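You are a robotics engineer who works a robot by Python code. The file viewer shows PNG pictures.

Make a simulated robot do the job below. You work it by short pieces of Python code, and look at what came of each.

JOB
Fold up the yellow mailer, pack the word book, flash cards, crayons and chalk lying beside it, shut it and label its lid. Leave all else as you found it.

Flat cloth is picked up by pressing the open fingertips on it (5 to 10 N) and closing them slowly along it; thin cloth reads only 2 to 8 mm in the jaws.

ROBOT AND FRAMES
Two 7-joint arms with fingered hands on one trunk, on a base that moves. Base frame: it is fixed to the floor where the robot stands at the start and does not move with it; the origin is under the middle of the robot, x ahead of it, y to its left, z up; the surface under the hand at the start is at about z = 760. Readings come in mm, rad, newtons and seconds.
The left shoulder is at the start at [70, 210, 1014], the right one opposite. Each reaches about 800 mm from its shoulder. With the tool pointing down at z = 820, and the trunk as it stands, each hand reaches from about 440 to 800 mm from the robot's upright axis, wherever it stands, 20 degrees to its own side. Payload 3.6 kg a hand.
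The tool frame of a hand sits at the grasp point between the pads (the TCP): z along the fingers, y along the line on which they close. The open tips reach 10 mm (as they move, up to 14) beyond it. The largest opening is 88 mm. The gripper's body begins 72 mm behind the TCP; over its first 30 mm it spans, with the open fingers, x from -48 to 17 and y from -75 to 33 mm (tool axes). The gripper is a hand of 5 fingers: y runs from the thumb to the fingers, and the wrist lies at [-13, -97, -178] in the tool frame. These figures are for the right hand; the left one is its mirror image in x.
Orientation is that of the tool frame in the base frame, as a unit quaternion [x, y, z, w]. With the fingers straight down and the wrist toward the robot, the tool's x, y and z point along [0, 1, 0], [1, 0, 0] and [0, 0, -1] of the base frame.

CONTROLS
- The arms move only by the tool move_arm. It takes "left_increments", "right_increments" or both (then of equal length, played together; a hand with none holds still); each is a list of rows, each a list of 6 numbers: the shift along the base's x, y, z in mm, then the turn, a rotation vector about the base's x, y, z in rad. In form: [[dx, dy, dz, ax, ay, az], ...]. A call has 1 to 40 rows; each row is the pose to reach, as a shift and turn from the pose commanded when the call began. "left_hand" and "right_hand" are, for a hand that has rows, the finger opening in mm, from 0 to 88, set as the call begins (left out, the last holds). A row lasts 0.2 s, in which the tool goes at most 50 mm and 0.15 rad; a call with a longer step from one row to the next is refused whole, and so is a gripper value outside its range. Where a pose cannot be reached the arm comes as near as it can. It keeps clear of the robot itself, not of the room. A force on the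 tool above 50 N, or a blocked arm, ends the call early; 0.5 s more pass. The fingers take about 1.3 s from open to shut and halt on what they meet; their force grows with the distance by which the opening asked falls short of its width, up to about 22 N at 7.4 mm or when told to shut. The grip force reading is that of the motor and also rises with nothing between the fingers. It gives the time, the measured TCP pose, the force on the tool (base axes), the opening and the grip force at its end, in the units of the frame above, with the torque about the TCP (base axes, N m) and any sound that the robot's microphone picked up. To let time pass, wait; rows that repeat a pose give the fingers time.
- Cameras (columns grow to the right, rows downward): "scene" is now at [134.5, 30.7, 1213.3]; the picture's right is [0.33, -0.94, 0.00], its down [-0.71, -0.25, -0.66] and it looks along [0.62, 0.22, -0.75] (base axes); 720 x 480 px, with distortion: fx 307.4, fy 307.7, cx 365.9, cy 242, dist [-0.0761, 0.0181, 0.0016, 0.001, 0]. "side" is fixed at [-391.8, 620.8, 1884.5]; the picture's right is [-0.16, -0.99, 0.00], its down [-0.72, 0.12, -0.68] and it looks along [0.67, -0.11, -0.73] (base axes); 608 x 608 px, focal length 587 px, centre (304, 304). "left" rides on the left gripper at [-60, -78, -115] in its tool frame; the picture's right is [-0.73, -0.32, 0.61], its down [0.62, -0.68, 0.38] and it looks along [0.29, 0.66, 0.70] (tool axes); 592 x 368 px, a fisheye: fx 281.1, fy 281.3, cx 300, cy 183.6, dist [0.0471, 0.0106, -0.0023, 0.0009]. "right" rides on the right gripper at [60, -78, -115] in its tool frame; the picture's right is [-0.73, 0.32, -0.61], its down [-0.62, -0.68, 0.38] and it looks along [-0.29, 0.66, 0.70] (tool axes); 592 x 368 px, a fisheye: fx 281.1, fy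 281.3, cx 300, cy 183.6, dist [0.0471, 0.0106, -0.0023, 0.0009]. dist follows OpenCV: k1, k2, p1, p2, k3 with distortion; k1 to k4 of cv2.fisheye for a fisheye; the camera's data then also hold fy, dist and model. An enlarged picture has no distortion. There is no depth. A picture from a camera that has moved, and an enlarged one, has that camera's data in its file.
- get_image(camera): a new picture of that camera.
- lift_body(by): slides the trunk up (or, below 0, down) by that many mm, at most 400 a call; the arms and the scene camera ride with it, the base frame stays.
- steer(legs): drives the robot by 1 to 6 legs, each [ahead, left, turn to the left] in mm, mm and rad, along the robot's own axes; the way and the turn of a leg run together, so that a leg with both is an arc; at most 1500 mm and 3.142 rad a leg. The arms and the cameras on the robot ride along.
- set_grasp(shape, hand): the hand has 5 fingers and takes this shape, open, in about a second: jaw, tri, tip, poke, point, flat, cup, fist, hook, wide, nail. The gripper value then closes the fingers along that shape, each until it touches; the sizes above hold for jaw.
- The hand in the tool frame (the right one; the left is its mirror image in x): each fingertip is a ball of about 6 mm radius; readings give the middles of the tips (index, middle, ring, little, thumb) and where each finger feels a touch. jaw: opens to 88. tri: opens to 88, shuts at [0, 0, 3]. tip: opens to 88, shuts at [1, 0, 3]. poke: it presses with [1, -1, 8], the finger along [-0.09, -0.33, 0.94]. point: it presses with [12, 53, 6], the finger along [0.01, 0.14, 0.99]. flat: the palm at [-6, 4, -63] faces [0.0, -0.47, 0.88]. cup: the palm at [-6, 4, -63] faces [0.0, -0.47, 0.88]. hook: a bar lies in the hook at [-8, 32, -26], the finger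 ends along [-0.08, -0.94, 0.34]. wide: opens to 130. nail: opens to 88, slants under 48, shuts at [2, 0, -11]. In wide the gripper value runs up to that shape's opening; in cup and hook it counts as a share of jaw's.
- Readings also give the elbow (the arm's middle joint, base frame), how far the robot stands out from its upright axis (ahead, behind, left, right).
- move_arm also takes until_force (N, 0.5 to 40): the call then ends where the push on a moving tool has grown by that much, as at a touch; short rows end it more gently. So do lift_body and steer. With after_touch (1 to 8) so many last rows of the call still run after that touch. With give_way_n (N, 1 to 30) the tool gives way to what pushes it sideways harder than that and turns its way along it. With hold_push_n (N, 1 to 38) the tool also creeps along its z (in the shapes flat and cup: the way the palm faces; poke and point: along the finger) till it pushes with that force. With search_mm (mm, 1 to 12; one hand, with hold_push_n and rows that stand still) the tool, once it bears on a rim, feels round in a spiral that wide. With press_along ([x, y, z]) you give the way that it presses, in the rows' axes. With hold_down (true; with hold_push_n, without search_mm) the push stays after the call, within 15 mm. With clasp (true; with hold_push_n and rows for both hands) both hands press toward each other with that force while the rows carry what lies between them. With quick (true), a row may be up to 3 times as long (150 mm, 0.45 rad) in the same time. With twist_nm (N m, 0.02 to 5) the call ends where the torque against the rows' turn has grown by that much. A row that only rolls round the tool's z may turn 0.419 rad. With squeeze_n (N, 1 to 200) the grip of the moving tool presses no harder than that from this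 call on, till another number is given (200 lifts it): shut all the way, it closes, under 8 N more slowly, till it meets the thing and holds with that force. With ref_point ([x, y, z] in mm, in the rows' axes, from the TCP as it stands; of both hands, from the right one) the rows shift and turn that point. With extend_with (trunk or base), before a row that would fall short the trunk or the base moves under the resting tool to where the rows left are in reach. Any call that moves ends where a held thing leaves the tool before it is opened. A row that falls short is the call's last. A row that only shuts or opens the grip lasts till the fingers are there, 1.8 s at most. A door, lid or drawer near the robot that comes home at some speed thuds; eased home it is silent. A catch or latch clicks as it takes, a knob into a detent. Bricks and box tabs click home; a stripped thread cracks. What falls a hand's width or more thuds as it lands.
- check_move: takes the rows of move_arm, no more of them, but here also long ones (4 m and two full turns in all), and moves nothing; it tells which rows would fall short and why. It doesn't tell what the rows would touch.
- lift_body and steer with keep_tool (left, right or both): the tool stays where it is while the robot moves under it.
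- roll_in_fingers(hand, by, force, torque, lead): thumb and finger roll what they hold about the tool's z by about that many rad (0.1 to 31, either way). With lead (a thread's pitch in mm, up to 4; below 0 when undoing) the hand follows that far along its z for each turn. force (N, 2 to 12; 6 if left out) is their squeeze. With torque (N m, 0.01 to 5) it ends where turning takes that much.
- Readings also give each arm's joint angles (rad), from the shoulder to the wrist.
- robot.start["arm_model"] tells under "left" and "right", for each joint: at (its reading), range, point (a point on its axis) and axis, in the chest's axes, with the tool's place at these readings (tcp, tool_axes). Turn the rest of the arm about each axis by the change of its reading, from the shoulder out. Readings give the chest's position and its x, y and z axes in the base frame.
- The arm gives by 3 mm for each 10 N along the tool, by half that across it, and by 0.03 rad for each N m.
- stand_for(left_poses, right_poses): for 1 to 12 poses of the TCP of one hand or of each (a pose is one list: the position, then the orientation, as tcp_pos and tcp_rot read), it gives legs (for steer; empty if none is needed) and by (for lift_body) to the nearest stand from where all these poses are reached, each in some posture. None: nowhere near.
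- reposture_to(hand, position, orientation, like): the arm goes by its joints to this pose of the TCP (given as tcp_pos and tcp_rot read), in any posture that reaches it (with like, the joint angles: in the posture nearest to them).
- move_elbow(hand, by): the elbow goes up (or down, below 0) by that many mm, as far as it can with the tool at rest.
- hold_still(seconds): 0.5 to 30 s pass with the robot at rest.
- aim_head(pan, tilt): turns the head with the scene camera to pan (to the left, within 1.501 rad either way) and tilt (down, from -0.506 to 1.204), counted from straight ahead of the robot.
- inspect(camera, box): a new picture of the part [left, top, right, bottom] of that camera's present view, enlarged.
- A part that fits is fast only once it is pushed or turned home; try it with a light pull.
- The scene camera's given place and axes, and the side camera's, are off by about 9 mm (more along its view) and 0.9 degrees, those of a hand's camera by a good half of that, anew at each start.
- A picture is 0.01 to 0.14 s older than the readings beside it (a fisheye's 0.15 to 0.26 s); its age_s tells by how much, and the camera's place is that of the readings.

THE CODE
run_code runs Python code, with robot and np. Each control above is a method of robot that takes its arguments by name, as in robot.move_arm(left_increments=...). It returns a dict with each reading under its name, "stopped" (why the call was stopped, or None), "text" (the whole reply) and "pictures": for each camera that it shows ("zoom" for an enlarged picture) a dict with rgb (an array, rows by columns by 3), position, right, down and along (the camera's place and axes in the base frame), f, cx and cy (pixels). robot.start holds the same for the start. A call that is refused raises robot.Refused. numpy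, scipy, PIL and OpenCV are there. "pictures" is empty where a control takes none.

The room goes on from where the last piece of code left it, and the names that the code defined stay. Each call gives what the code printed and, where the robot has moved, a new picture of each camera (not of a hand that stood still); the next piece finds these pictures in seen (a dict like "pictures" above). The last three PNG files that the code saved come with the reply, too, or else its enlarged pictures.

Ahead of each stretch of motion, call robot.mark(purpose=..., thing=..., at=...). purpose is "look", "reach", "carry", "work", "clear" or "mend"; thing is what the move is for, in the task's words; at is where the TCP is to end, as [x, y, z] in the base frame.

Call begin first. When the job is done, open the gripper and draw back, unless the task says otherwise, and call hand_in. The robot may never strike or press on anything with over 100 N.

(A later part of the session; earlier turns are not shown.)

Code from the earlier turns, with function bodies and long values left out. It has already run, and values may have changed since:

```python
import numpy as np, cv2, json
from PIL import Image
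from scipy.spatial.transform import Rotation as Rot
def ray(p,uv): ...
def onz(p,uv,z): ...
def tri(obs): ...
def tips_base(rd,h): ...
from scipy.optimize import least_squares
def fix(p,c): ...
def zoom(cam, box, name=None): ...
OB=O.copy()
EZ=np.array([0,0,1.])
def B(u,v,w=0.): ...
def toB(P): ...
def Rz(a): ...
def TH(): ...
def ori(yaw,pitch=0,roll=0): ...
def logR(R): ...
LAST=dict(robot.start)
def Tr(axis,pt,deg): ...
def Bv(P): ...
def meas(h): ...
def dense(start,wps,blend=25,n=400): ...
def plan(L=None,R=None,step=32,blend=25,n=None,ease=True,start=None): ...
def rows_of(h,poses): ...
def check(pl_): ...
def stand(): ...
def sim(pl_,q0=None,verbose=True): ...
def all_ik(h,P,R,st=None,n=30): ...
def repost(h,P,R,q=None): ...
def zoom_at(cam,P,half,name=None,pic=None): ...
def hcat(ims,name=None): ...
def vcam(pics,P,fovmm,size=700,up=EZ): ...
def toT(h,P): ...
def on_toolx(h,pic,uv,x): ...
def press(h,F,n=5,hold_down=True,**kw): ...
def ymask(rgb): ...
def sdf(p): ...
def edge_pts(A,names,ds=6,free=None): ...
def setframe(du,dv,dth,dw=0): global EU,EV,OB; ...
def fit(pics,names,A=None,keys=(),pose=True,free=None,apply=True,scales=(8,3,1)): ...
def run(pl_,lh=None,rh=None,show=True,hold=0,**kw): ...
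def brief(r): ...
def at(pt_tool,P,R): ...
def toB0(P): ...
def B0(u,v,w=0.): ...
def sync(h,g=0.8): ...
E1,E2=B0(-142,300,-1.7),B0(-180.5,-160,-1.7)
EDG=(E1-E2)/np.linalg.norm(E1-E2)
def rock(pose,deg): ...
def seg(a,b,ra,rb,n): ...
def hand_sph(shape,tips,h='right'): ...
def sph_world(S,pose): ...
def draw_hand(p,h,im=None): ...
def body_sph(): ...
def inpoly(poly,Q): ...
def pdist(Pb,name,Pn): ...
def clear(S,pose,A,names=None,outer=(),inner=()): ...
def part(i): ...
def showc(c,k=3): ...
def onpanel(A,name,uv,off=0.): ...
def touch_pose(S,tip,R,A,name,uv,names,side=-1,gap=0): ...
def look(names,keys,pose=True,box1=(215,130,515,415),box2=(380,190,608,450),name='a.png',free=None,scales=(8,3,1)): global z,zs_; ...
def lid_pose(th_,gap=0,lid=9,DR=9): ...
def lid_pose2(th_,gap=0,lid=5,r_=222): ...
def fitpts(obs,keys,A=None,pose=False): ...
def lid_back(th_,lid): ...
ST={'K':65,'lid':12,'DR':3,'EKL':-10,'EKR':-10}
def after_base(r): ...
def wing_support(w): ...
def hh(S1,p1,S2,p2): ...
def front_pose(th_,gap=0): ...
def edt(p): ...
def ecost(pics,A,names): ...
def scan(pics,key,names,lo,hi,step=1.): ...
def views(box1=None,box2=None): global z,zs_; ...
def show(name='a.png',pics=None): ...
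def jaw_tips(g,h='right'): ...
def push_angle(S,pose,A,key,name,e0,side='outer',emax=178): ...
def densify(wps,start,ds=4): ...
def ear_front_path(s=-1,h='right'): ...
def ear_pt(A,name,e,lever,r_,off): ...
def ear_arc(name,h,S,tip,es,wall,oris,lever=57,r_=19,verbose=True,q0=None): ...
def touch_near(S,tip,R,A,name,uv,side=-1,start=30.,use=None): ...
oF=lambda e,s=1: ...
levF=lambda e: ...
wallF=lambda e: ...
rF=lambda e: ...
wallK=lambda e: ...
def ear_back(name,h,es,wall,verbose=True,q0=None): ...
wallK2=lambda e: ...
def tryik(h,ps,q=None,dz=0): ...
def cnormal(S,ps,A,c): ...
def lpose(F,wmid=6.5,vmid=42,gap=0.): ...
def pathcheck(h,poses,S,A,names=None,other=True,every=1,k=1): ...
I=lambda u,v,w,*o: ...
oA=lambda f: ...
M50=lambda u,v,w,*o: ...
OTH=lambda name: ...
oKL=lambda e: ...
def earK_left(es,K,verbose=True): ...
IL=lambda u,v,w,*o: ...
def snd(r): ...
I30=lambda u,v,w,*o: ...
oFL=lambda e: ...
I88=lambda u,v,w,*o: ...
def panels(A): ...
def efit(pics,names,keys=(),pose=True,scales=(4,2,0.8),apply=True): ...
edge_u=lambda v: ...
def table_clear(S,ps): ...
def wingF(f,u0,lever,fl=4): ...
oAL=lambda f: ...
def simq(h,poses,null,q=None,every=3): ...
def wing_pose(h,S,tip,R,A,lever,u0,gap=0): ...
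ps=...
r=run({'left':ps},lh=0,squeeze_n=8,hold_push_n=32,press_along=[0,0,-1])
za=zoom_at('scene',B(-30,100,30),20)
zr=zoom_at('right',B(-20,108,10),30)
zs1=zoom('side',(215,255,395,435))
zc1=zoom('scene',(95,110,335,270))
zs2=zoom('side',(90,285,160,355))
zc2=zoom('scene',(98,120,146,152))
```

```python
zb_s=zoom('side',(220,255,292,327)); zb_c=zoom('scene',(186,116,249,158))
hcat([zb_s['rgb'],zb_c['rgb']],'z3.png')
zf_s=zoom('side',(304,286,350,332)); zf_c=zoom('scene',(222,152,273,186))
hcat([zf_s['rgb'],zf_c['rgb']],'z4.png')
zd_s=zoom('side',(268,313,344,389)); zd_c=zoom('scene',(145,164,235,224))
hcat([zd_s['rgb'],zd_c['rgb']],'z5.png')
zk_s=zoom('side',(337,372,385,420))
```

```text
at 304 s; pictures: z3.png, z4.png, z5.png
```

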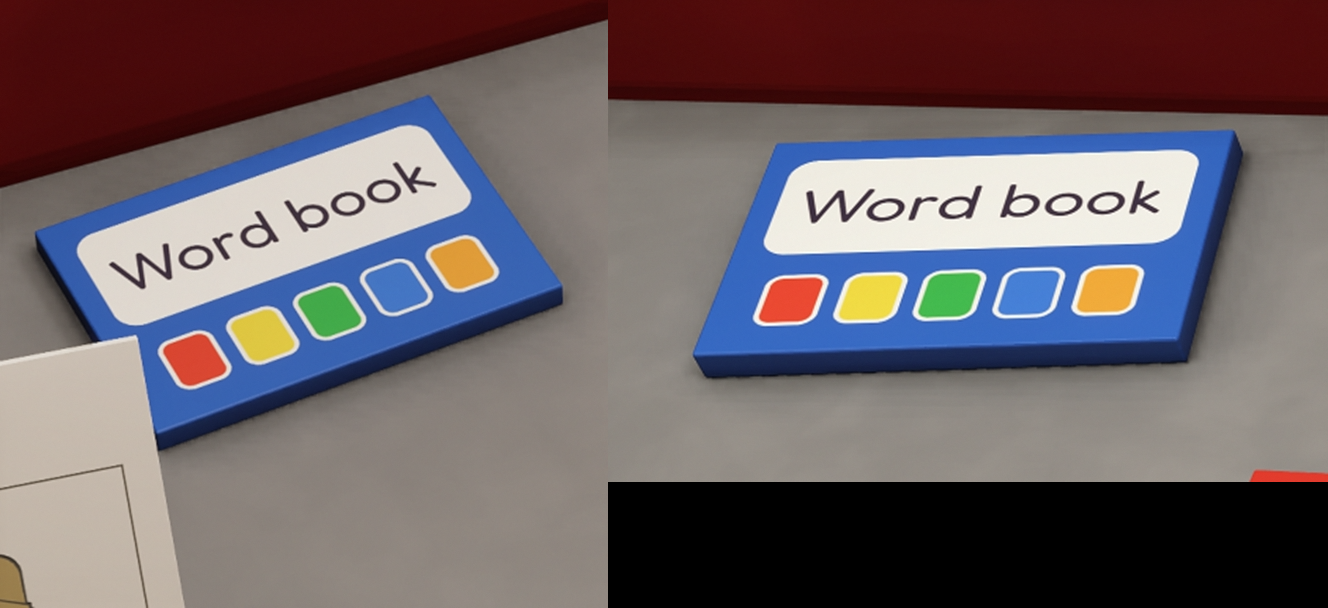

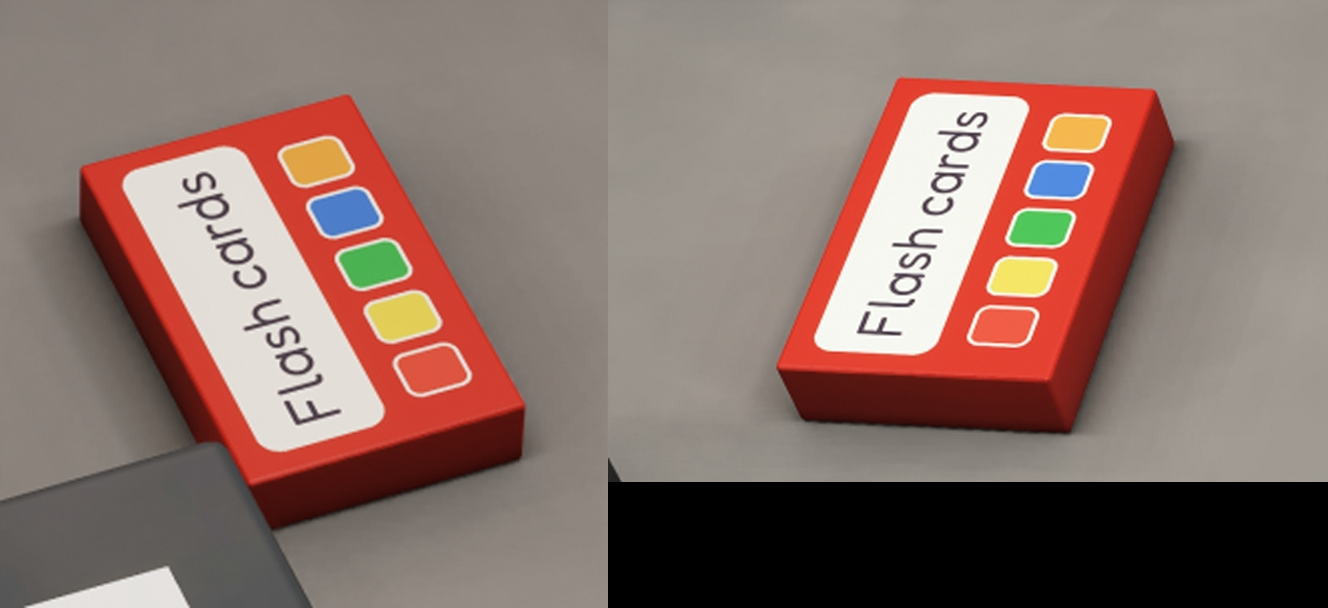

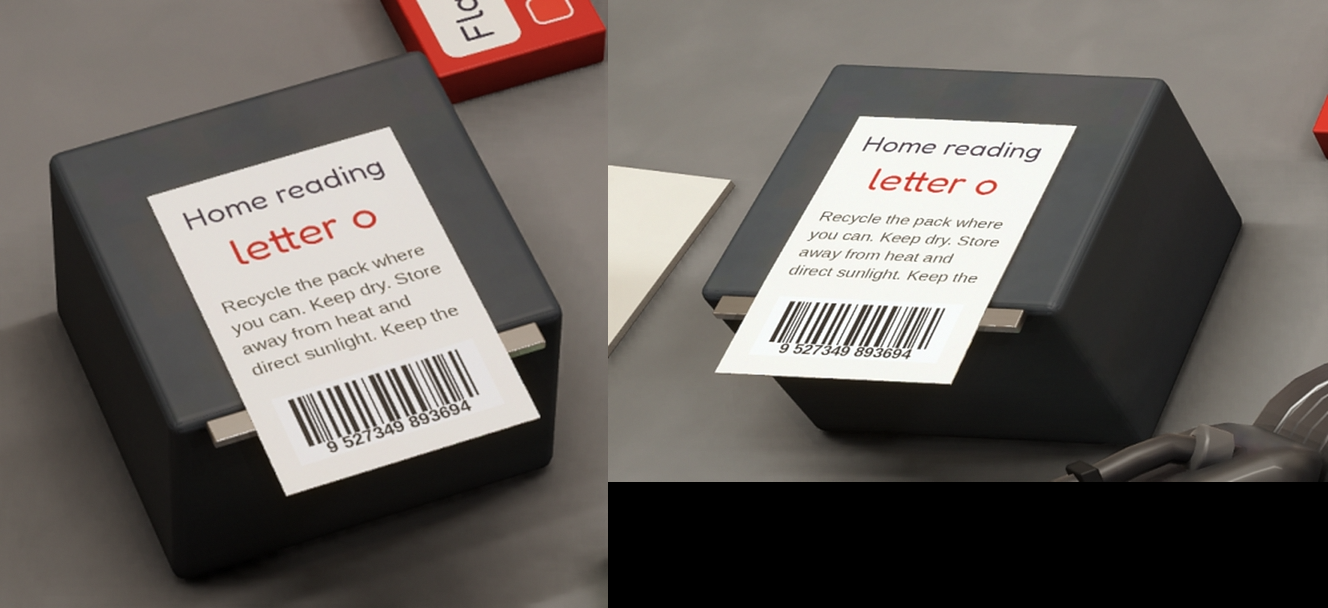

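```python
ZT=760.5
def cuboid(obs,x0):
    """obs: (pic,px,(sa,sb,top)); a: long axis. x=(cx,cy,yaw,L,W,H)"""
    def P(x,s): return np.r_[x[:2],ZT]+Rz(np.radians(x[2]))@np.array([s[0]*x[3]/2,s[1]*x[4]/2,s[2]*x[5]])
    f=lambda x:np.concatenate([np.cross(P(x,s)-p['position'],ray(p,px)[0]) for p,px,s in obs])
    s=least_squares(f,np.array(x0,float)); print(np.round(s.x,1).tolist(),np.linalg.norm(s.fun.reshape(-1,3),axis=1).round(1)); return s.x
o=608
IT={}
# long axis a; for book a points to the left(+y); b = a turned left (toward the robot)
IT['book']=cuboid([(zb_s,(37,232),(1,-1,1)),(zb_s,(430,95),(-1,-1,1)),(zb_s,(562,286),(-1,1,1)),(zb_s,(562,303),(-1,1,0)),(zb_c,(777-o,144),(1,-1,1)),(zb_c,(1236-o,130),(-1,-1,1)),(zb_c,(1180-o,341),(-1,1,1)),(zb_c,(694-o,356),(1,1,1)),(zb_c,(706-o,377),(1,1,0)),(zb_c,(1188-o,362),(-1,1,0)),(zb_c,(1243-o,150),(-1,-1,0))],[720,570,108,130,95,10])
IT['cards']=cuboid([(zf_s,(81,167),(1,1,1)),(zf_s,(350,95),(1,-1,1)),(zf_s,(524,405),(-1,-1,1)),(zf_s,(521,458),(-1,-1,0)),(zf_s,(80,217),(1,1,0)),(zf_c,(898-o,78),(1,1,1)),(zf_c,(1156-o,90),(1,-1,1)),(zf_c,(1049-o,381),(-1,-1,1)),(zf_c,(777-o,369),(-1,1,1)),(zf_c,(803-o,420),(-1,1,0)),(zf_c,(1072-o,433),(-1,-1,0)),(zf_c,(1174-o,143),(1,-1,0))],[610,400,14,90,55,20])
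IT['chalk']=cuboid([(zc2,(890-o,150),(1,-1,1)),(zc2,(1181-o,203),(-1,-1,1)),(zc2,(1062-o,316),(-1,1,1)),(zc2,(763-o,258),(1,1,1)),(zc2,(797-o,297),(1,1,0)),(zc2,(1090-o,352),(-1,1,0)),(zc2,(1209-o,243),(-1,-1,0)),(zs2,(192,256),(1,-1,1)),(zs2,(484,219),(-1,-1,1))],[650,880,95,80,45,15])
IT['disp']=cuboid([(zd_s,(50,157),(1,1,1)),(zd_s,(424,50),(1,-1,1)),(zd_s,(562,310),(-1,-1,1)),(zd_s,(168,428),(-1,1,1)),(zd_s,(174,580),(-1,1,0)),(zd_s,(552,466),(-1,-1,0)),(zd_c,(836-o,64),(1,1,1)),(zd_c,(1166-o,78),(1,-1,1)),(zd_c,(1058-o,313),(-1,-1,1)),(zd_c,(701-o,295),(-1,1,1)),(zd_c,(1244-o,222),(1,-1,0))],[480,500,14,110,110,80])
LAB=np.array([tri([(zd_s,a),(zd_c,(b[0]-o,b[1]))])[0] if isinstance(tri([(zd_s,a),(zd_c,(b[0]-o,b[1]))]),tuple) else tri([(zd_s,a),(zd_c,(b[0]-o,b[1]))]) for a,b in [((147,197),(859,116)),((391,127),(1077,126)),((540,418),(951,384)),((286,496),(715,373))]])
print(LAB, np.linalg.norm(LAB-np.roll(LAB,1,0),axis=1))
print('table back edge',onz(zb_c,(620-o,100),ZT),onz(zb_c,(1320-o,113),ZT),onz(zc2,(620-o,93),ZT))
print('poster',onz(zc1,(700-o,390),ZT),onz(zc1,(818-o,236),ZT+2), 'E',E1,EDG)
Image.fromarray(zk_s['rgb']).save('z6.png')
```

```text
[732.9, 577.2, 108.7, 139.3, 99.7, 7.6] [0.8 0.5 0.6 0.7 0.4 0.3 0.7 0.3 0.3 0.5 0.3]
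[618.0, 402.8, 11.9, 89.7, 57.3, 14.8] [0.5 0.3 0.9 0.5 0.8 0.4 0.4 0.3 0.5 0.5 0.7 0.7]
[660.0, 906.9, 91.1, 84.6, 44.7, 11.1] [0.2 0.2 0.7 0.2 0.5 0.2 0.7 0.7 0.8]
[465.7, 481.7, 11.8, 106.9, 118.8, 72.4] [0.5 0.5 0.9 1.  0.5 0.2 0.3 0.5 1.3 1.2 0.6]
[[483.5 524.4 835.9]
 [499.4 449.7 835.7]
 [388.2 426.2 834.5]
 [372.1 500.6 834.8]] [113.9  76.4 113.7  76.1]
table back edge [[772.2 728.5 760.5]] [[826.2 513.3 760.5]] [[ 693.4 1051.9  760.5]]
poster [[305.7 616.6 760.5]] [[494.3 632.4 762.5]] E [253.7 239.5 760.5] [-0.2  1.   0. ]
at 304 s; pictures: z6.png
```

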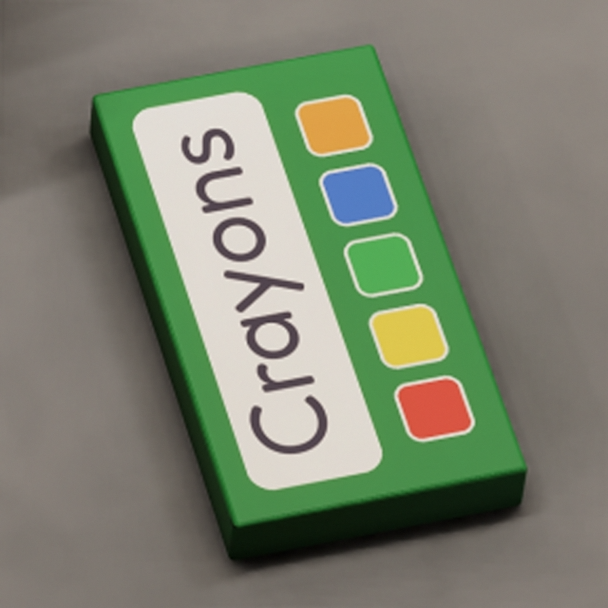

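```python
IT['crayons']=cuboid([(zk_s,(92,97),(1,1,1)),(zk_s,(372,44),(1,-1,1)),(zk_s,(526,470),(-1,-1,1)),(zk_s,(231,526),(-1,1,1)),(zk_s,(231,560),(-1,1,0)),(zk_s,(523,504),(-1,-1,0)),(zk_s,(90,130),(1,1,0))],[345,372,10,100,55,15])
TN=np.array([EDG[1],-EDG[0],0.]); TN/=np.linalg.norm(TN); TV=np.array([-TN[1],TN[0],0.]); TO=E1+EDG*((OB-E1)@EDG); TO[2]=ZT
toT_=lambda P:np.round((np.asarray(P,float)-TO)@np.array([TN,TV,EZ]).T,1)
Tb=lambda a,b,c=0.:TO+a*TN+b*TV+c*EZ
TTH=np.degrees(np.arctan2(TN[1],TN[0])); print('table heading',TTH,'box',toT_(OB),'robot',toT_(np.r_[LAST['robot x, y, heading'][:2],0]))
for k,x in IT.items(): print(k,toT_(np.r_[x[:2],ZT]),round(x[2]-TTH,1),np.round(x[3:],1))
print('label',toT_(LAB)); print(robot.start['stands out'])
za=zoom('side',(0,400,304,608)); zb=zoom('side',(304,400,608,608))
hcat([za['rgb'],zb['rgb']],'z7.png')
zc=zoom('scene',(0,270,450,480)); zl=zoom('left',(330,130,592,368)); hcat([zc['rgb'],zl['rgb']],'z8.png')
```

```text
[346.0, 372.5, 3.7, 94.5, 53.7, 10.7] [0.2 0.2 0.2 0.4 0.3 0.3 0.2]
table heading 14.229337315025997 box [50.2  0.   1.7] robot [-398.5    1.4 -760.5]
book [547.5 500.1   0. ] 94.5 [139.3  99.7   7.6]
cards [393.2 359.2   0. ] -2.3 [89.7 57.3 14.8]
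chalk [557.9 837.5   0. ] 76.9 [84.6 44.7 11.1]
disp [265.  473.2   0. ] -2.4 [106.9 118.8  72.4]
crayons [122.1 396.8   0. ] -10.5 [94.5 53.7 10.7]
label [[292.8 510.2  75.4]
 [289.8 433.8  75.2]
 [176.2 438.4  74. ]
 [179.  514.4  74.3]]
[620.0, 267.0, 573.0, 330.0]
at 304 s; pictures: z7.png, z8.png
```

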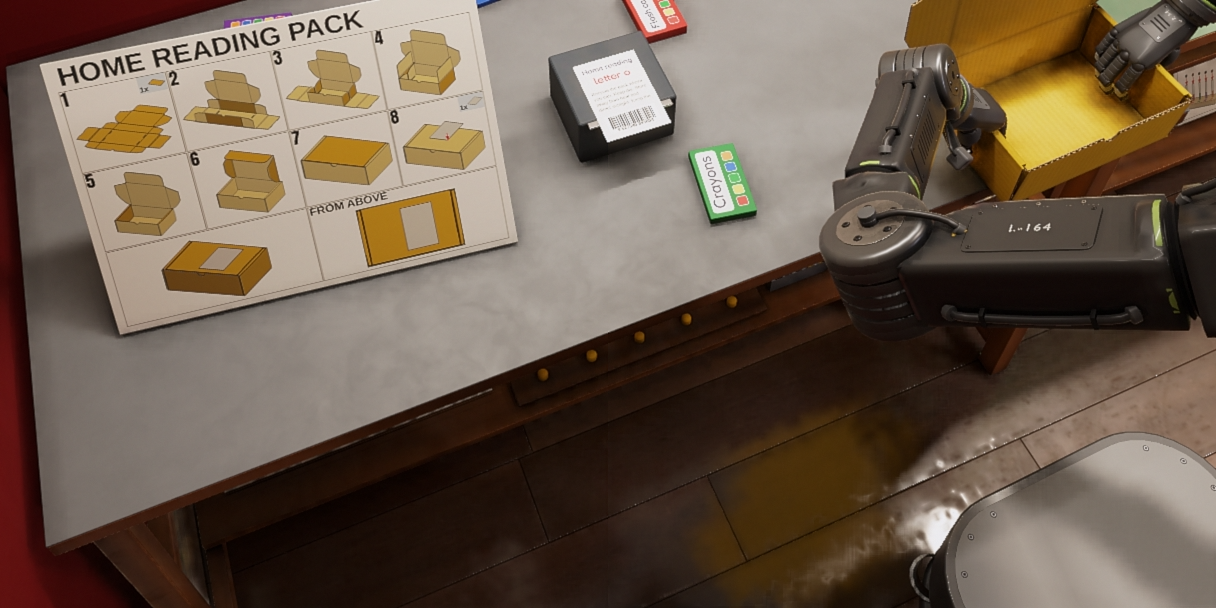

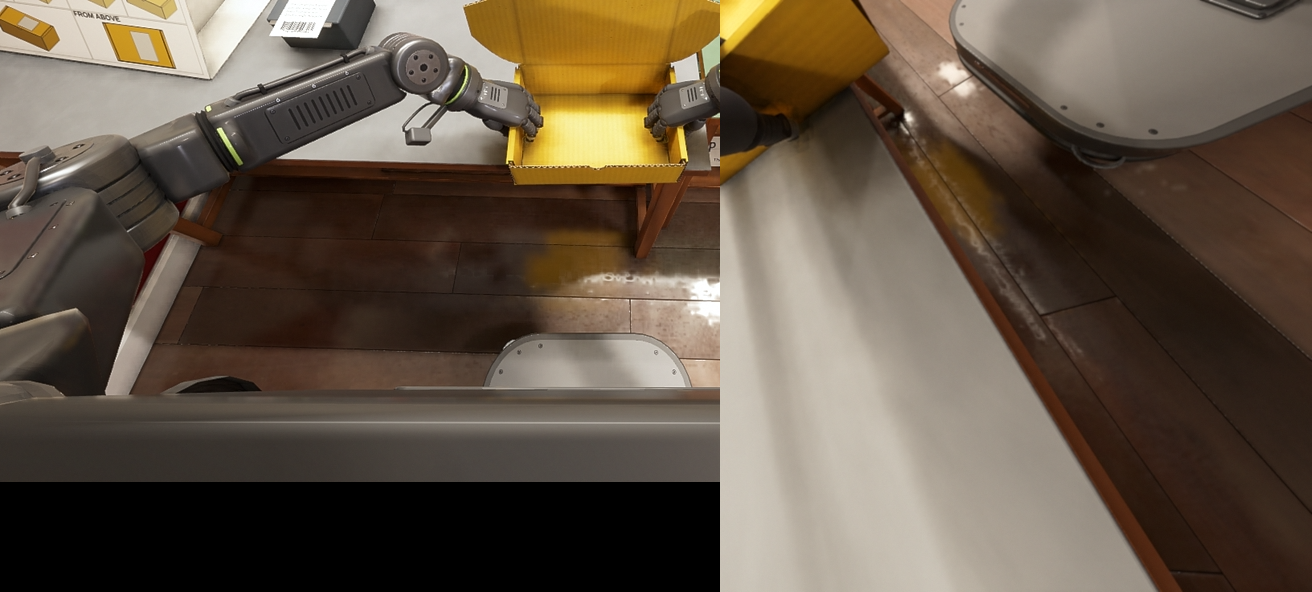

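```python
def tri1(obs):
    t=tri(obs); return t[0] if isinstance(t,tuple) else t
ax=np.r_[LAST['robot x, y, heading'][:2],0]; hd=LAST['robot x, y, heading'][2]
for a,b in [((993,515),(540,345)),((971,538),(519,353)),((1184,461),(657,353)),((1213,487),(674,372))]:
    P=tri1([(zb,(a[0]-608,a[1])),(zc,b)]); print('screw',np.round(Rz(-hd)@(P-ax)))
zt=P[2]
print('plate front',np.round(Rz(-hd)@(onz(zc,(590,333),zt)[0]-ax)),'left',np.round(Rz(-hd)@(onz(zb,(945-608,570),zt)[0]-ax)),'wheel',np.round(Rz(-hd)@(onz(zb,(910-608,572),60)[0]-ax)))
print('feet',toT_(onz(zc,(641,258),0)),toT_(onz(zb,(992-608,373),0)),toT_(onz(zc,(217,244),0)),'left wall',toT_(onz(zc,(170,300),0)),toT_(onz(zc,(131,395),0)))
# poster corners
sd=fix(robot.get_image(camera='side')['pictures']['side'],'side'); zp=zoom('scene',(0,90,180,250)); zq=zoom('side',(0,260,280,500))
hcat([zp['rgb'],zq['rgb']],'z9.png')
zr=zoom('right',(0,0,592,368)); zu=zoom('scene',(100,270,460,350)); hcat([zr['rgb'],zu['rgb']],'z10.png')
```

```text
screw [200. 103. 246.]
screw [186. 148. 246.]
screw [ 162. -150.  298.]
screw [ 127. -191.  246.]
plate front [223.  -7. 246.] left [167. 203. 246.] wheel [218. 182.  60.]
feet [[  41.2 -148.8 -760.5]] [[  43.7 -136.3 -760.5]] [[  58.  1105.1 -760.5]] left wall [[ -94.2 1164.3 -760.5]] [[-311.4 1147.8 -760.5]]
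at 304 s; pictures: z9.png, z10.png
```

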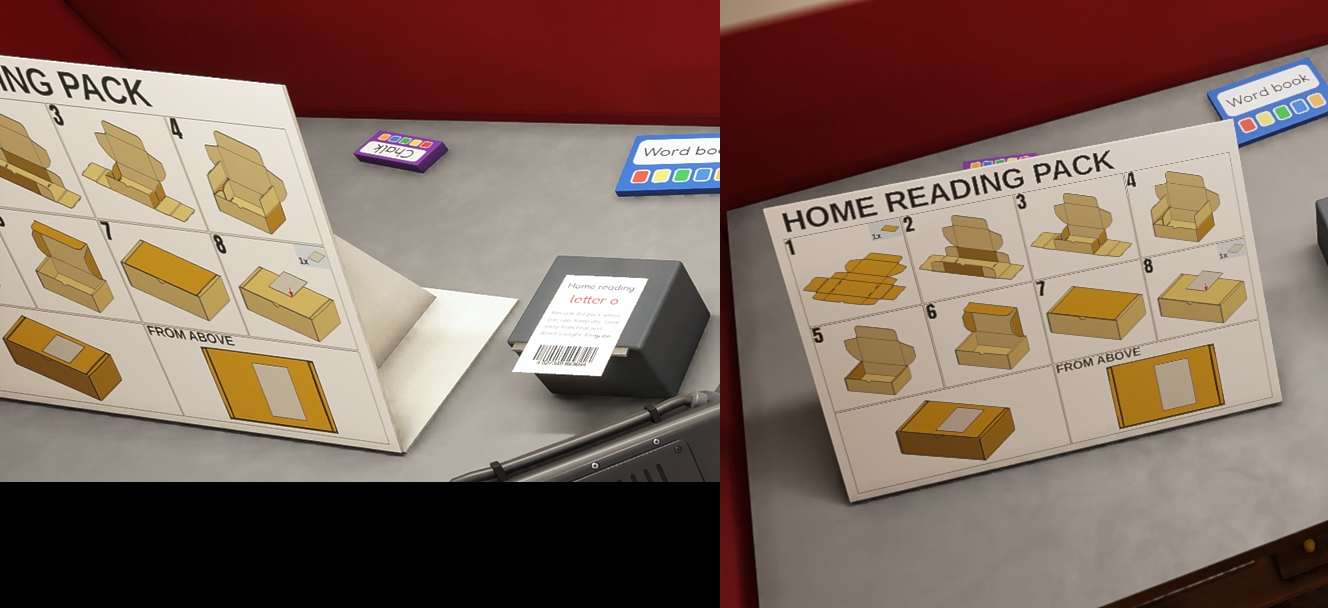

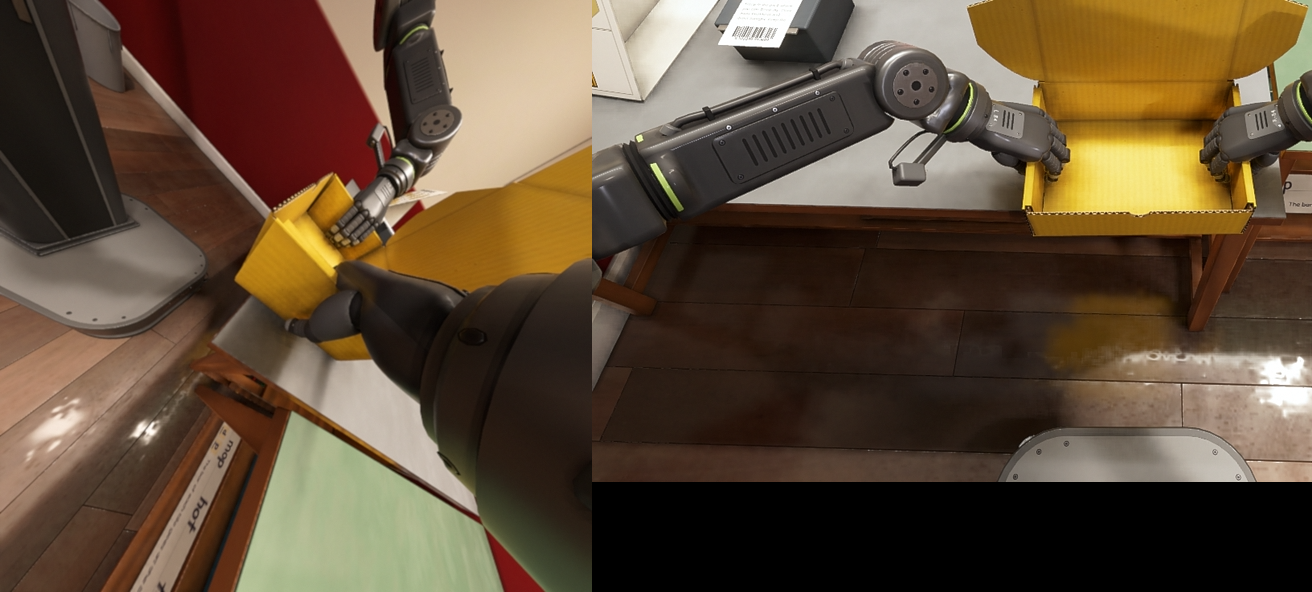

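```python
a_=robot.get_image(camera='scene')['pictures']['scene']; b_=robot.get_image(camera='side')['pictures']['side']
Image.fromarray(np.array(a_['rgb'])).resize((1440,960),Image.LANCZOS).save('c3_scene0.png')
Image.fromarray(np.array(b_['rgb'])).resize((1216,1216),Image.LANCZOS).save('c3_side0.png')
print({k:v for k,v in LAST.items() if k not in('pictures','text')})
```

```text
{'stopped': None, 'clock': 303.9, 'left_tcp_pos': [332.8, 88.6, 774.2], 'left_tcp_rot': [0.99, 0.139, 0.011, 0.0], 'left_force': [-8.6, 1.4, 30.6], 'left_ft_torque': [0.09, -0.78, -0.37], 'left_finger_gap': 8.1, 'left_grip_force': 8.6, 'left_shape': 'jaw', 'left_fingertips': [[-4.7, 20.8, 2.4], [8.8, 21.7, 3.1], [23.1, 19.9, 0.0], [35.7, 21.7, -10.9], [1.9, 2.1, 2.3]], 'left_joint angles': [0.777, 0.766, -1.269, 1.613, 1.531, -0.876, -0.983], 'left_elbow': [70.9, 313.8, 1035.3], 'right_tcp_pos': [398.9, -148.2, 772.0], 'right_tcp_rot': [-0.143, 0.99, 0.0, 0.011], 'right_force': [4.4, 5.3, 30.7], 'right_ft_torque': [-0.27, -0.31, 0.17], 'right_finger_gap': 13.6, 'right_grip_force': 6.7, 'right_shape': 'jaw', 'right_fingertips': [[4.1, 13.4, 0.9], [-10.0, 18.7, 1.5], [-22.7, 16.9, -1.4], [-35.8, 17.2, -9.9], [-0.6, -3.6, 1.8]], 'right_joint angles': [0.623, 0.723, -1.026, 1.576, 1.464, -1.033, -1.084], 'right_elbow': [261.7, -462.2, 1010.3], 'trunk travel left (down, up)': [-737.0, 203.0], 'robot x, y, heading': [-61.5, -138.7, 0.268], 'stands out': [504.0, 267.0, 478.0, 471.0], 'chest position': [-66.8, -140.0, 1200.5], 'chest axes': [[0.9653, 0.2612, 0.0046], [-0.2612, 0.9653, -0.0015], [-0.0048, 0.0002, 1.0]], 'head pan, tilt': [-0.002, 1.0], 'arm_model': {'left': {'at': [-0.78365, 1.20986, 1.19764, 2.23821, 1.38073, -1.41319, 0.33074], 'range': [[-1.15192, 2.96706], [-0.40143, 2.56563], [-2.56563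, 2.56563], [0.03491, 2.51327], [-2.86234, 2.86234], [-1.41372, 1.41372], [-3.00197, 3.00197]], 'point': [[67.8, 140.8, 0.5], [67.8, 208.8, 0.6], [45.0, 294.9, -22.3], [17.0, 505.4, -65.3], [105.2, 502.8, -23.6], [271.3, 439.1, 63.3], [304.6, 439.2, 19.5]], 'axis': [[0.0, -1.0, -0.0015], [0.7099, 0.0011, -0.7043], [0.2487, -0.936, 0.2492], [0.4208, -0.1273, -0.8982], [-0.8391, 0.3216, -0.4388], [-0.259, -0.9454, -0.1977], [-0.6042, -0.0012, 0.7968]], 'slides': [False, False, False, False, False, False, False], 'tcp': [368.8, 426.8, -114.3], 'tool_axes': [[0.0002, 1.0, 0.0016], [1.0, -0.0002, 0.003], [0.003, 0.0016, -1.0]]}, 'right': {'at': [1.96611, 0.29164, -1.66714, 1.5968, -1.81985, 1.41127, -1.80519], 'range': [[-1.15192, 2.96706], [-0.40143, 2.56563], [-2.56563, 2.56563], [0.03491, 2.51327], [-2.86234, 2.86234], [-1.41372, 1.41372], [-3.00197, 3.00197]], 'point': [[67.8, -143.9, 0.1], [67.8, -211.8, 0.0], [149.1, -238.3, 34.0], [347.5, -272.5, 114.2], [399.4, -190.6, 126.3], [454.4, -0.4, 129.1], [487.7, -0.3, 85.3]], 'axis': [[0.0, -1.0, -0.0015], [0.3871, 0.0014, -0.9221], [0.8831, -0.2881, 0.3703], [-0.3598, 0.0907, 0.9286], [0.2781, 0.9604, 0.0139], [-0.7745, 0.2328, -0.5882], [0.6052, 0.0018, -0.7961]], 'slides': [False, False, False, False, False, False, False], 'tcp': [552.1, 12.5, -48.3], 'tool_axes': [[-0.0006, 1.0, 0.0017], [1.0, 0.0006, 0.0042], [0.0042, 0.0018, -1.0]]}}, 'left_mean force': [-9.35, 0.97, 31.45], 'right_mean force': [4.44, 6.28, 31.22], "left joints allow a turn about the tool's z of": [2.443, -1.745], "right joints allow a turn about the tool's z of": [2.269, -2.443], 'left_still pressing with': 19, 'left_touch': [[-5.4, 14.9, 3.1], None, [23.3, 15.1, 0.3], [41.2, 15.2, -61.4], [2.0, 6.1, 1.5]], 'right_touch': [[6.1, 12.8, 7.1], [-5.4, 16.4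, 8.3], None, None, [-0.8, -0.1, 1.7]], 'stopped in row 5 (right hand)': "the force on the tool changed by as much as was asked; the commanded pose now lies on the row's line, as far along as the tool got", 'stopped in row 4 (right hand)': 'the held thing left the tool; the commanded pose is now the measured one', 'right_still pressing with': 32, 'stopped in row 7 (right hand)': 'the held thing left the tool; the commanded pose is now the measured one', 'heard': 'click, click'}
at 304 s; pictures: c3_scene0.png, c3_side0.png
```

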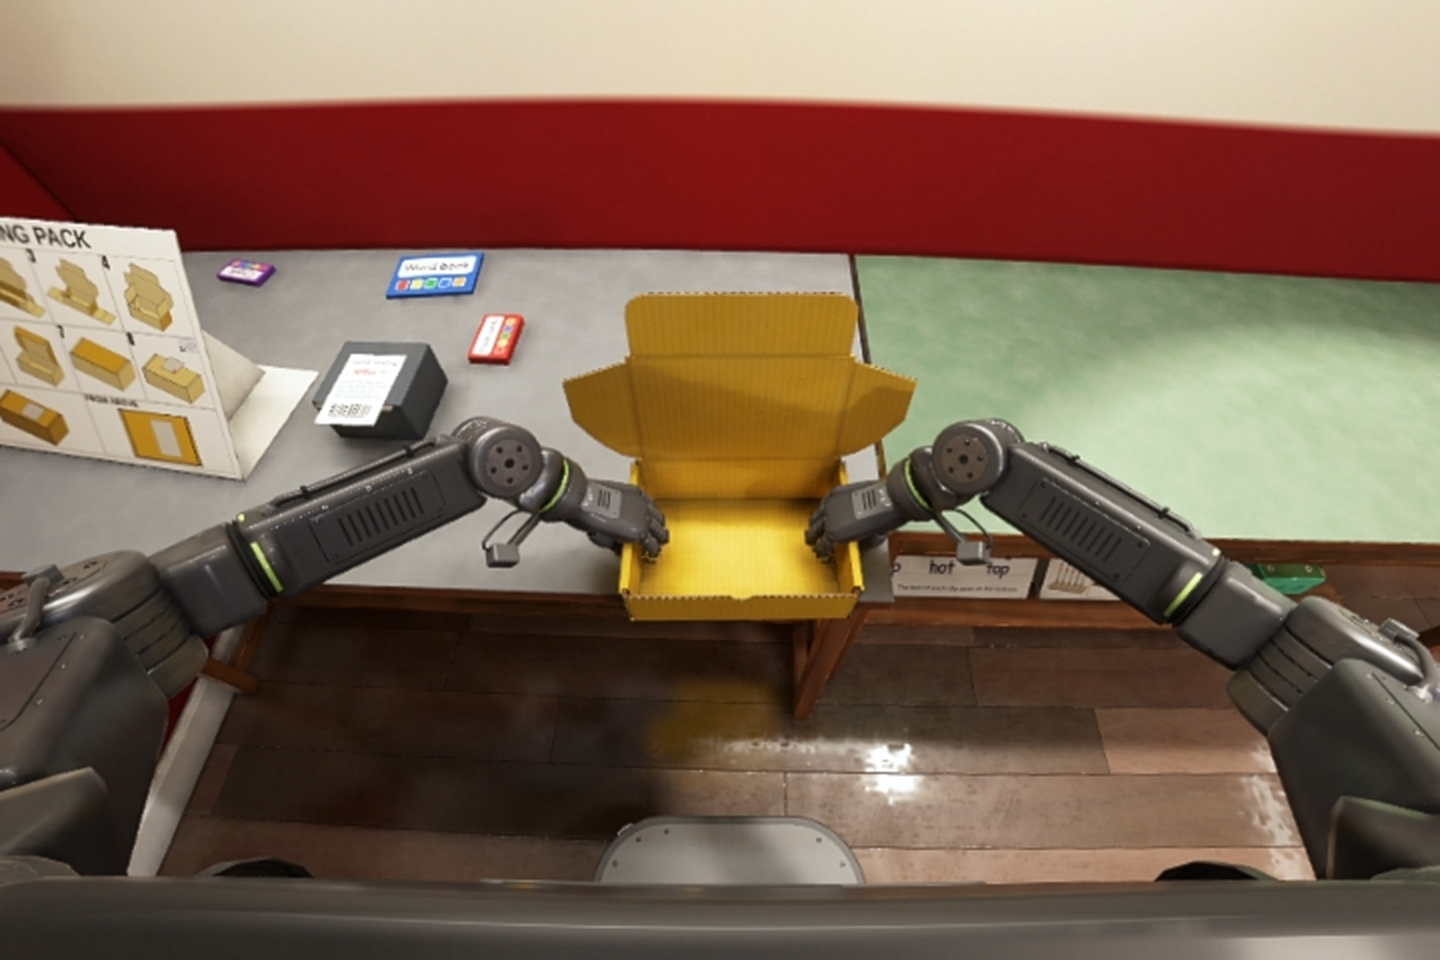

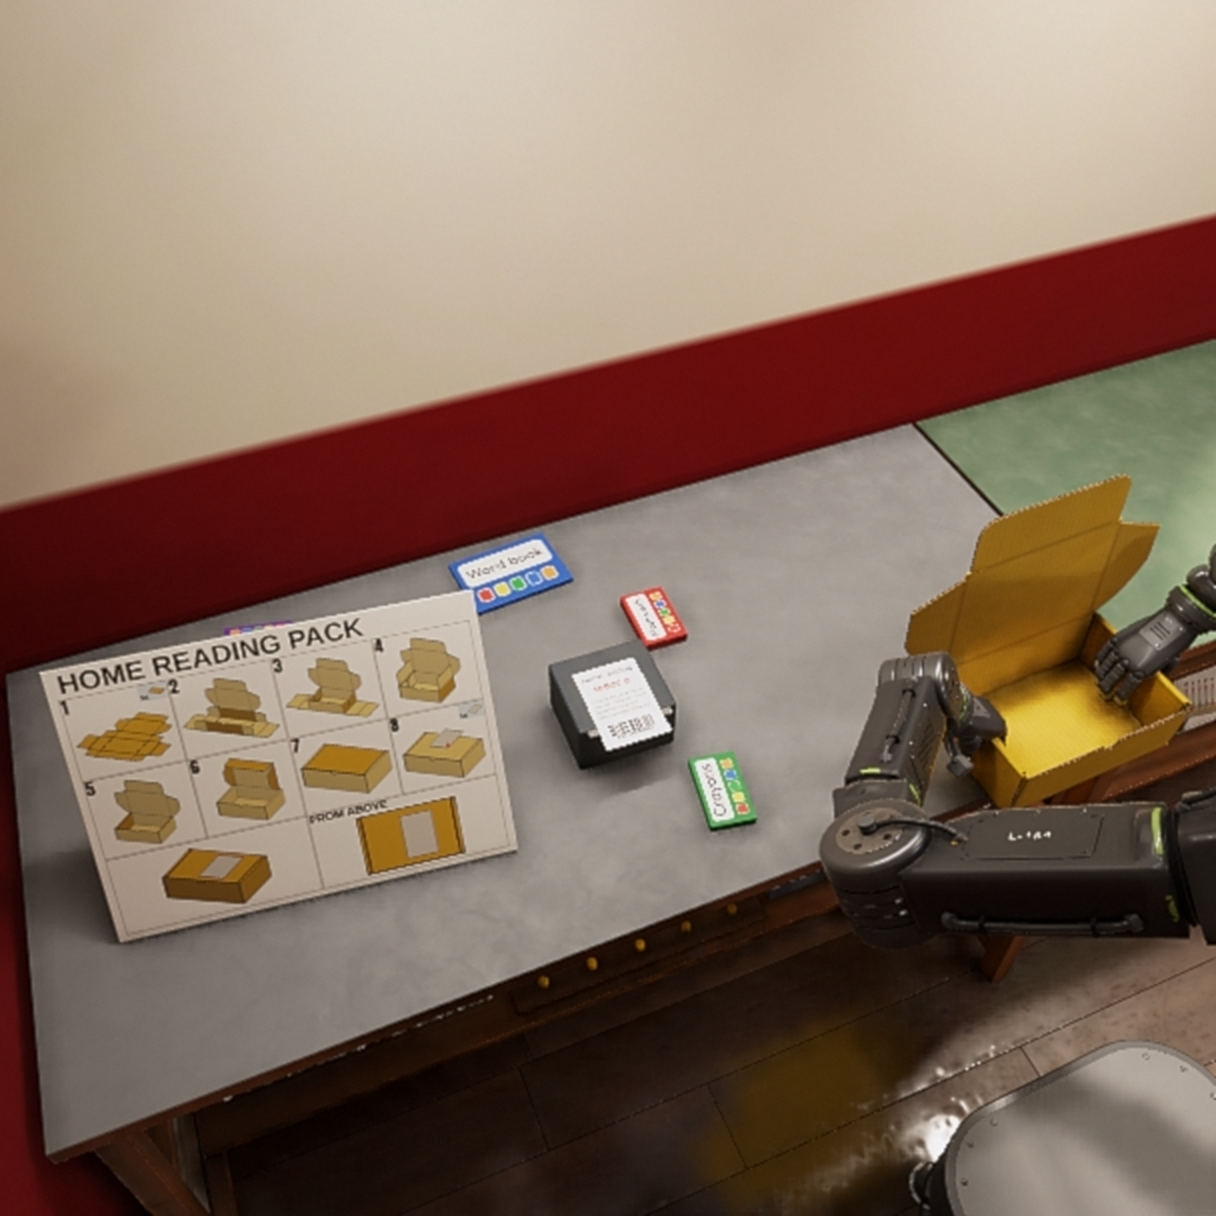

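```python
PTR=tri1([(zp,(286,84)),(zq,(514,119))]); print(PTR)
PBR=tri1([(zp,(404,453)),(zq,(561,403))]); print(PBR)
hcat([zp['rgb'],zq['rgb']],'c3_poster.png')
```

```text
[ 455.8  626.4 1024.7]
[305.6 612.1 761.6]
at 304 s; pictures: c3_poster.png
```

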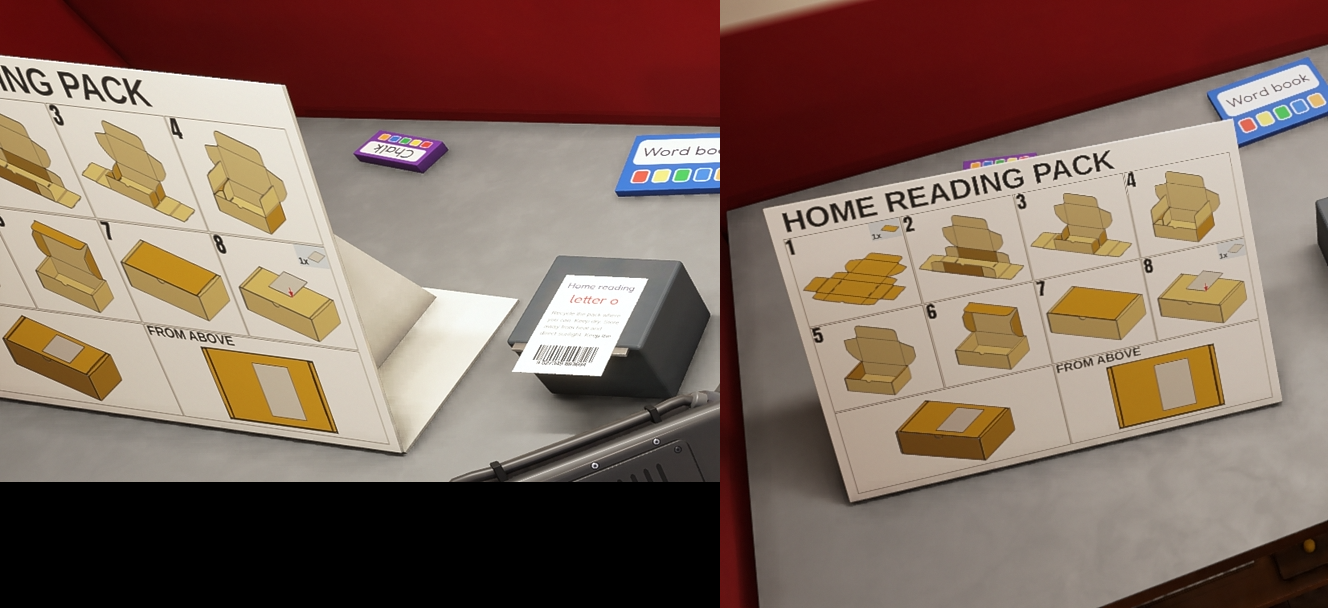

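```python
PTL=onz(zq,(44,208),PTR[2]); PBL=onz(zq,(130,501),ZT)
PTL=np.array(PTL).reshape(-1); PBL=np.array(PBL).reshape(-1)
for n_,P in (('TR',PTR),('BR',PBR),('TL',PTL),('BL',PBL)): print(n_,toT_(P))
def oriT(yaw,pitch=0,roll=0): return ori(yaw+TTH-np.degrees(TH()),pitch,roll)
print(TTH, np.degrees(TH()))
def p7(P,R): return [float(x) for x in P]+Rot.from_matrix(R).as_quat().tolist()
for nm,yaw in (('chalk',91.1-90),('book',108.7-90)):
    x,y=IT[nm][:2]
    for hand in('left','right'):
        r=robot.stand_for(**{hand+'_poses':[p7([x,y,ZT+10],oriT(yaw-TTH))]})
        print(nm,hand,r['text'][:500])
```

```text
TR [291.  615.9 264.2]
BR [141.9 639.    1.1]
TL [ 349.2 1033.1  264.2]
BL [ 202.3 1055.6    0. ]
14.229337315025997 16.147859446363174
chalk left legs: [[300.0, 525.0, 0.0], [0.0, 0.0, -0.262]]
by: -200.0
chalk right legs: [[300.0, 750.0, 0.0], [0.0, 0.0, 0.524]]
by: -200.0
book left legs: [[300.0, 225.0, 0.0], [0.0, 0.0, -0.262]]
by: -100.0
book right legs: [[300.0, 525.0, 0.0], [0.0, 0.0, 0.262]]
by: -100.0
at 304 s; pictures: scene, side
```

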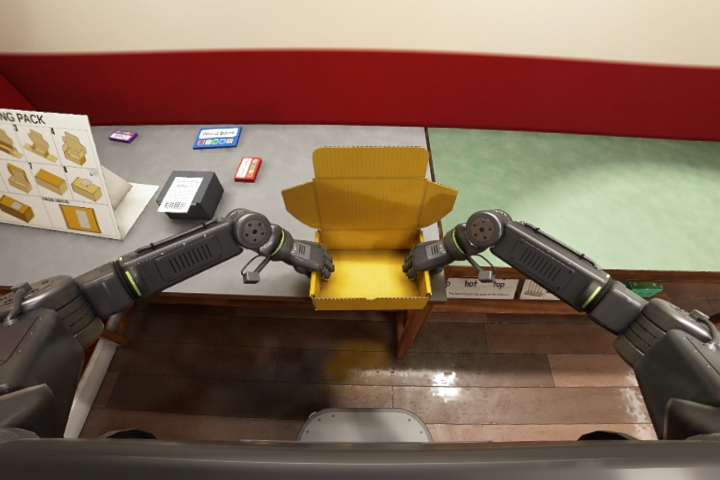

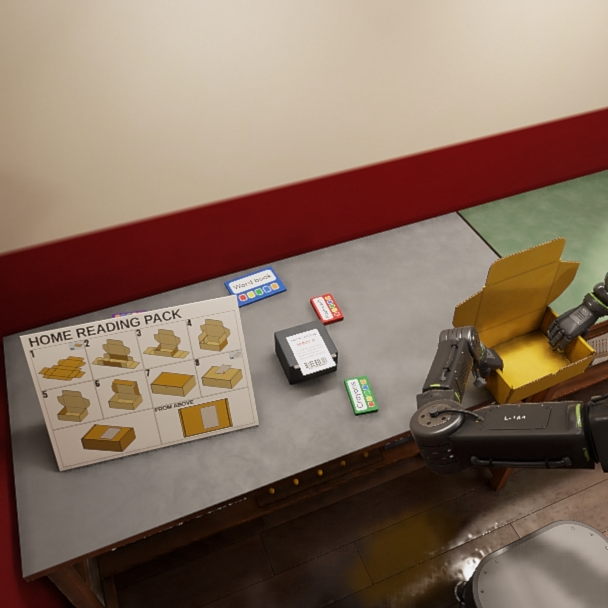

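```python
def bright(im,g=0.55): return (255*(np.asarray(im)/255.)**g).astype(np.uint8)
zu1=zoom('side',[0,400,300,608]); zu2=zoom('side',[250,380,550,608]); zu3=zoom('scene',[60,270,460,460])
Image.fromarray(bright(zu1['rgb'])).resize((zu1['rgb'].shape[1]*2,zu1['rgb'].shape[0]*2),Image.LANCZOS).save('c3_u1.png')
Image.fromarray(bright(zu2['rgb'])).resize((zu2['rgb'].shape[1]*2,zu2['rgb'].shape[0]*2),Image.LANCZOS).save('c3_u2.png')
Image.fromarray(bright(zu3['rgb'])).resize((zu3['rgb'].shape[1]*2,zu3['rgb'].shape[0]*2),Image.LANCZOS).save('c3_u3.png')
print(zu1['rgb'].shape,zu2['rgb'].shape,zu3['rgb'].shape, toT_(zu1['position']), toT_(zu3['position']))
```

```text
(608, 608, 3) (608, 608, 3) (482, 720, 3) [-532.5  815.1 1128.2] [-271.6    6.2  634. ]
at 304 s; pictures: c3_u1.png, c3_u2.png, c3_u3.png
```

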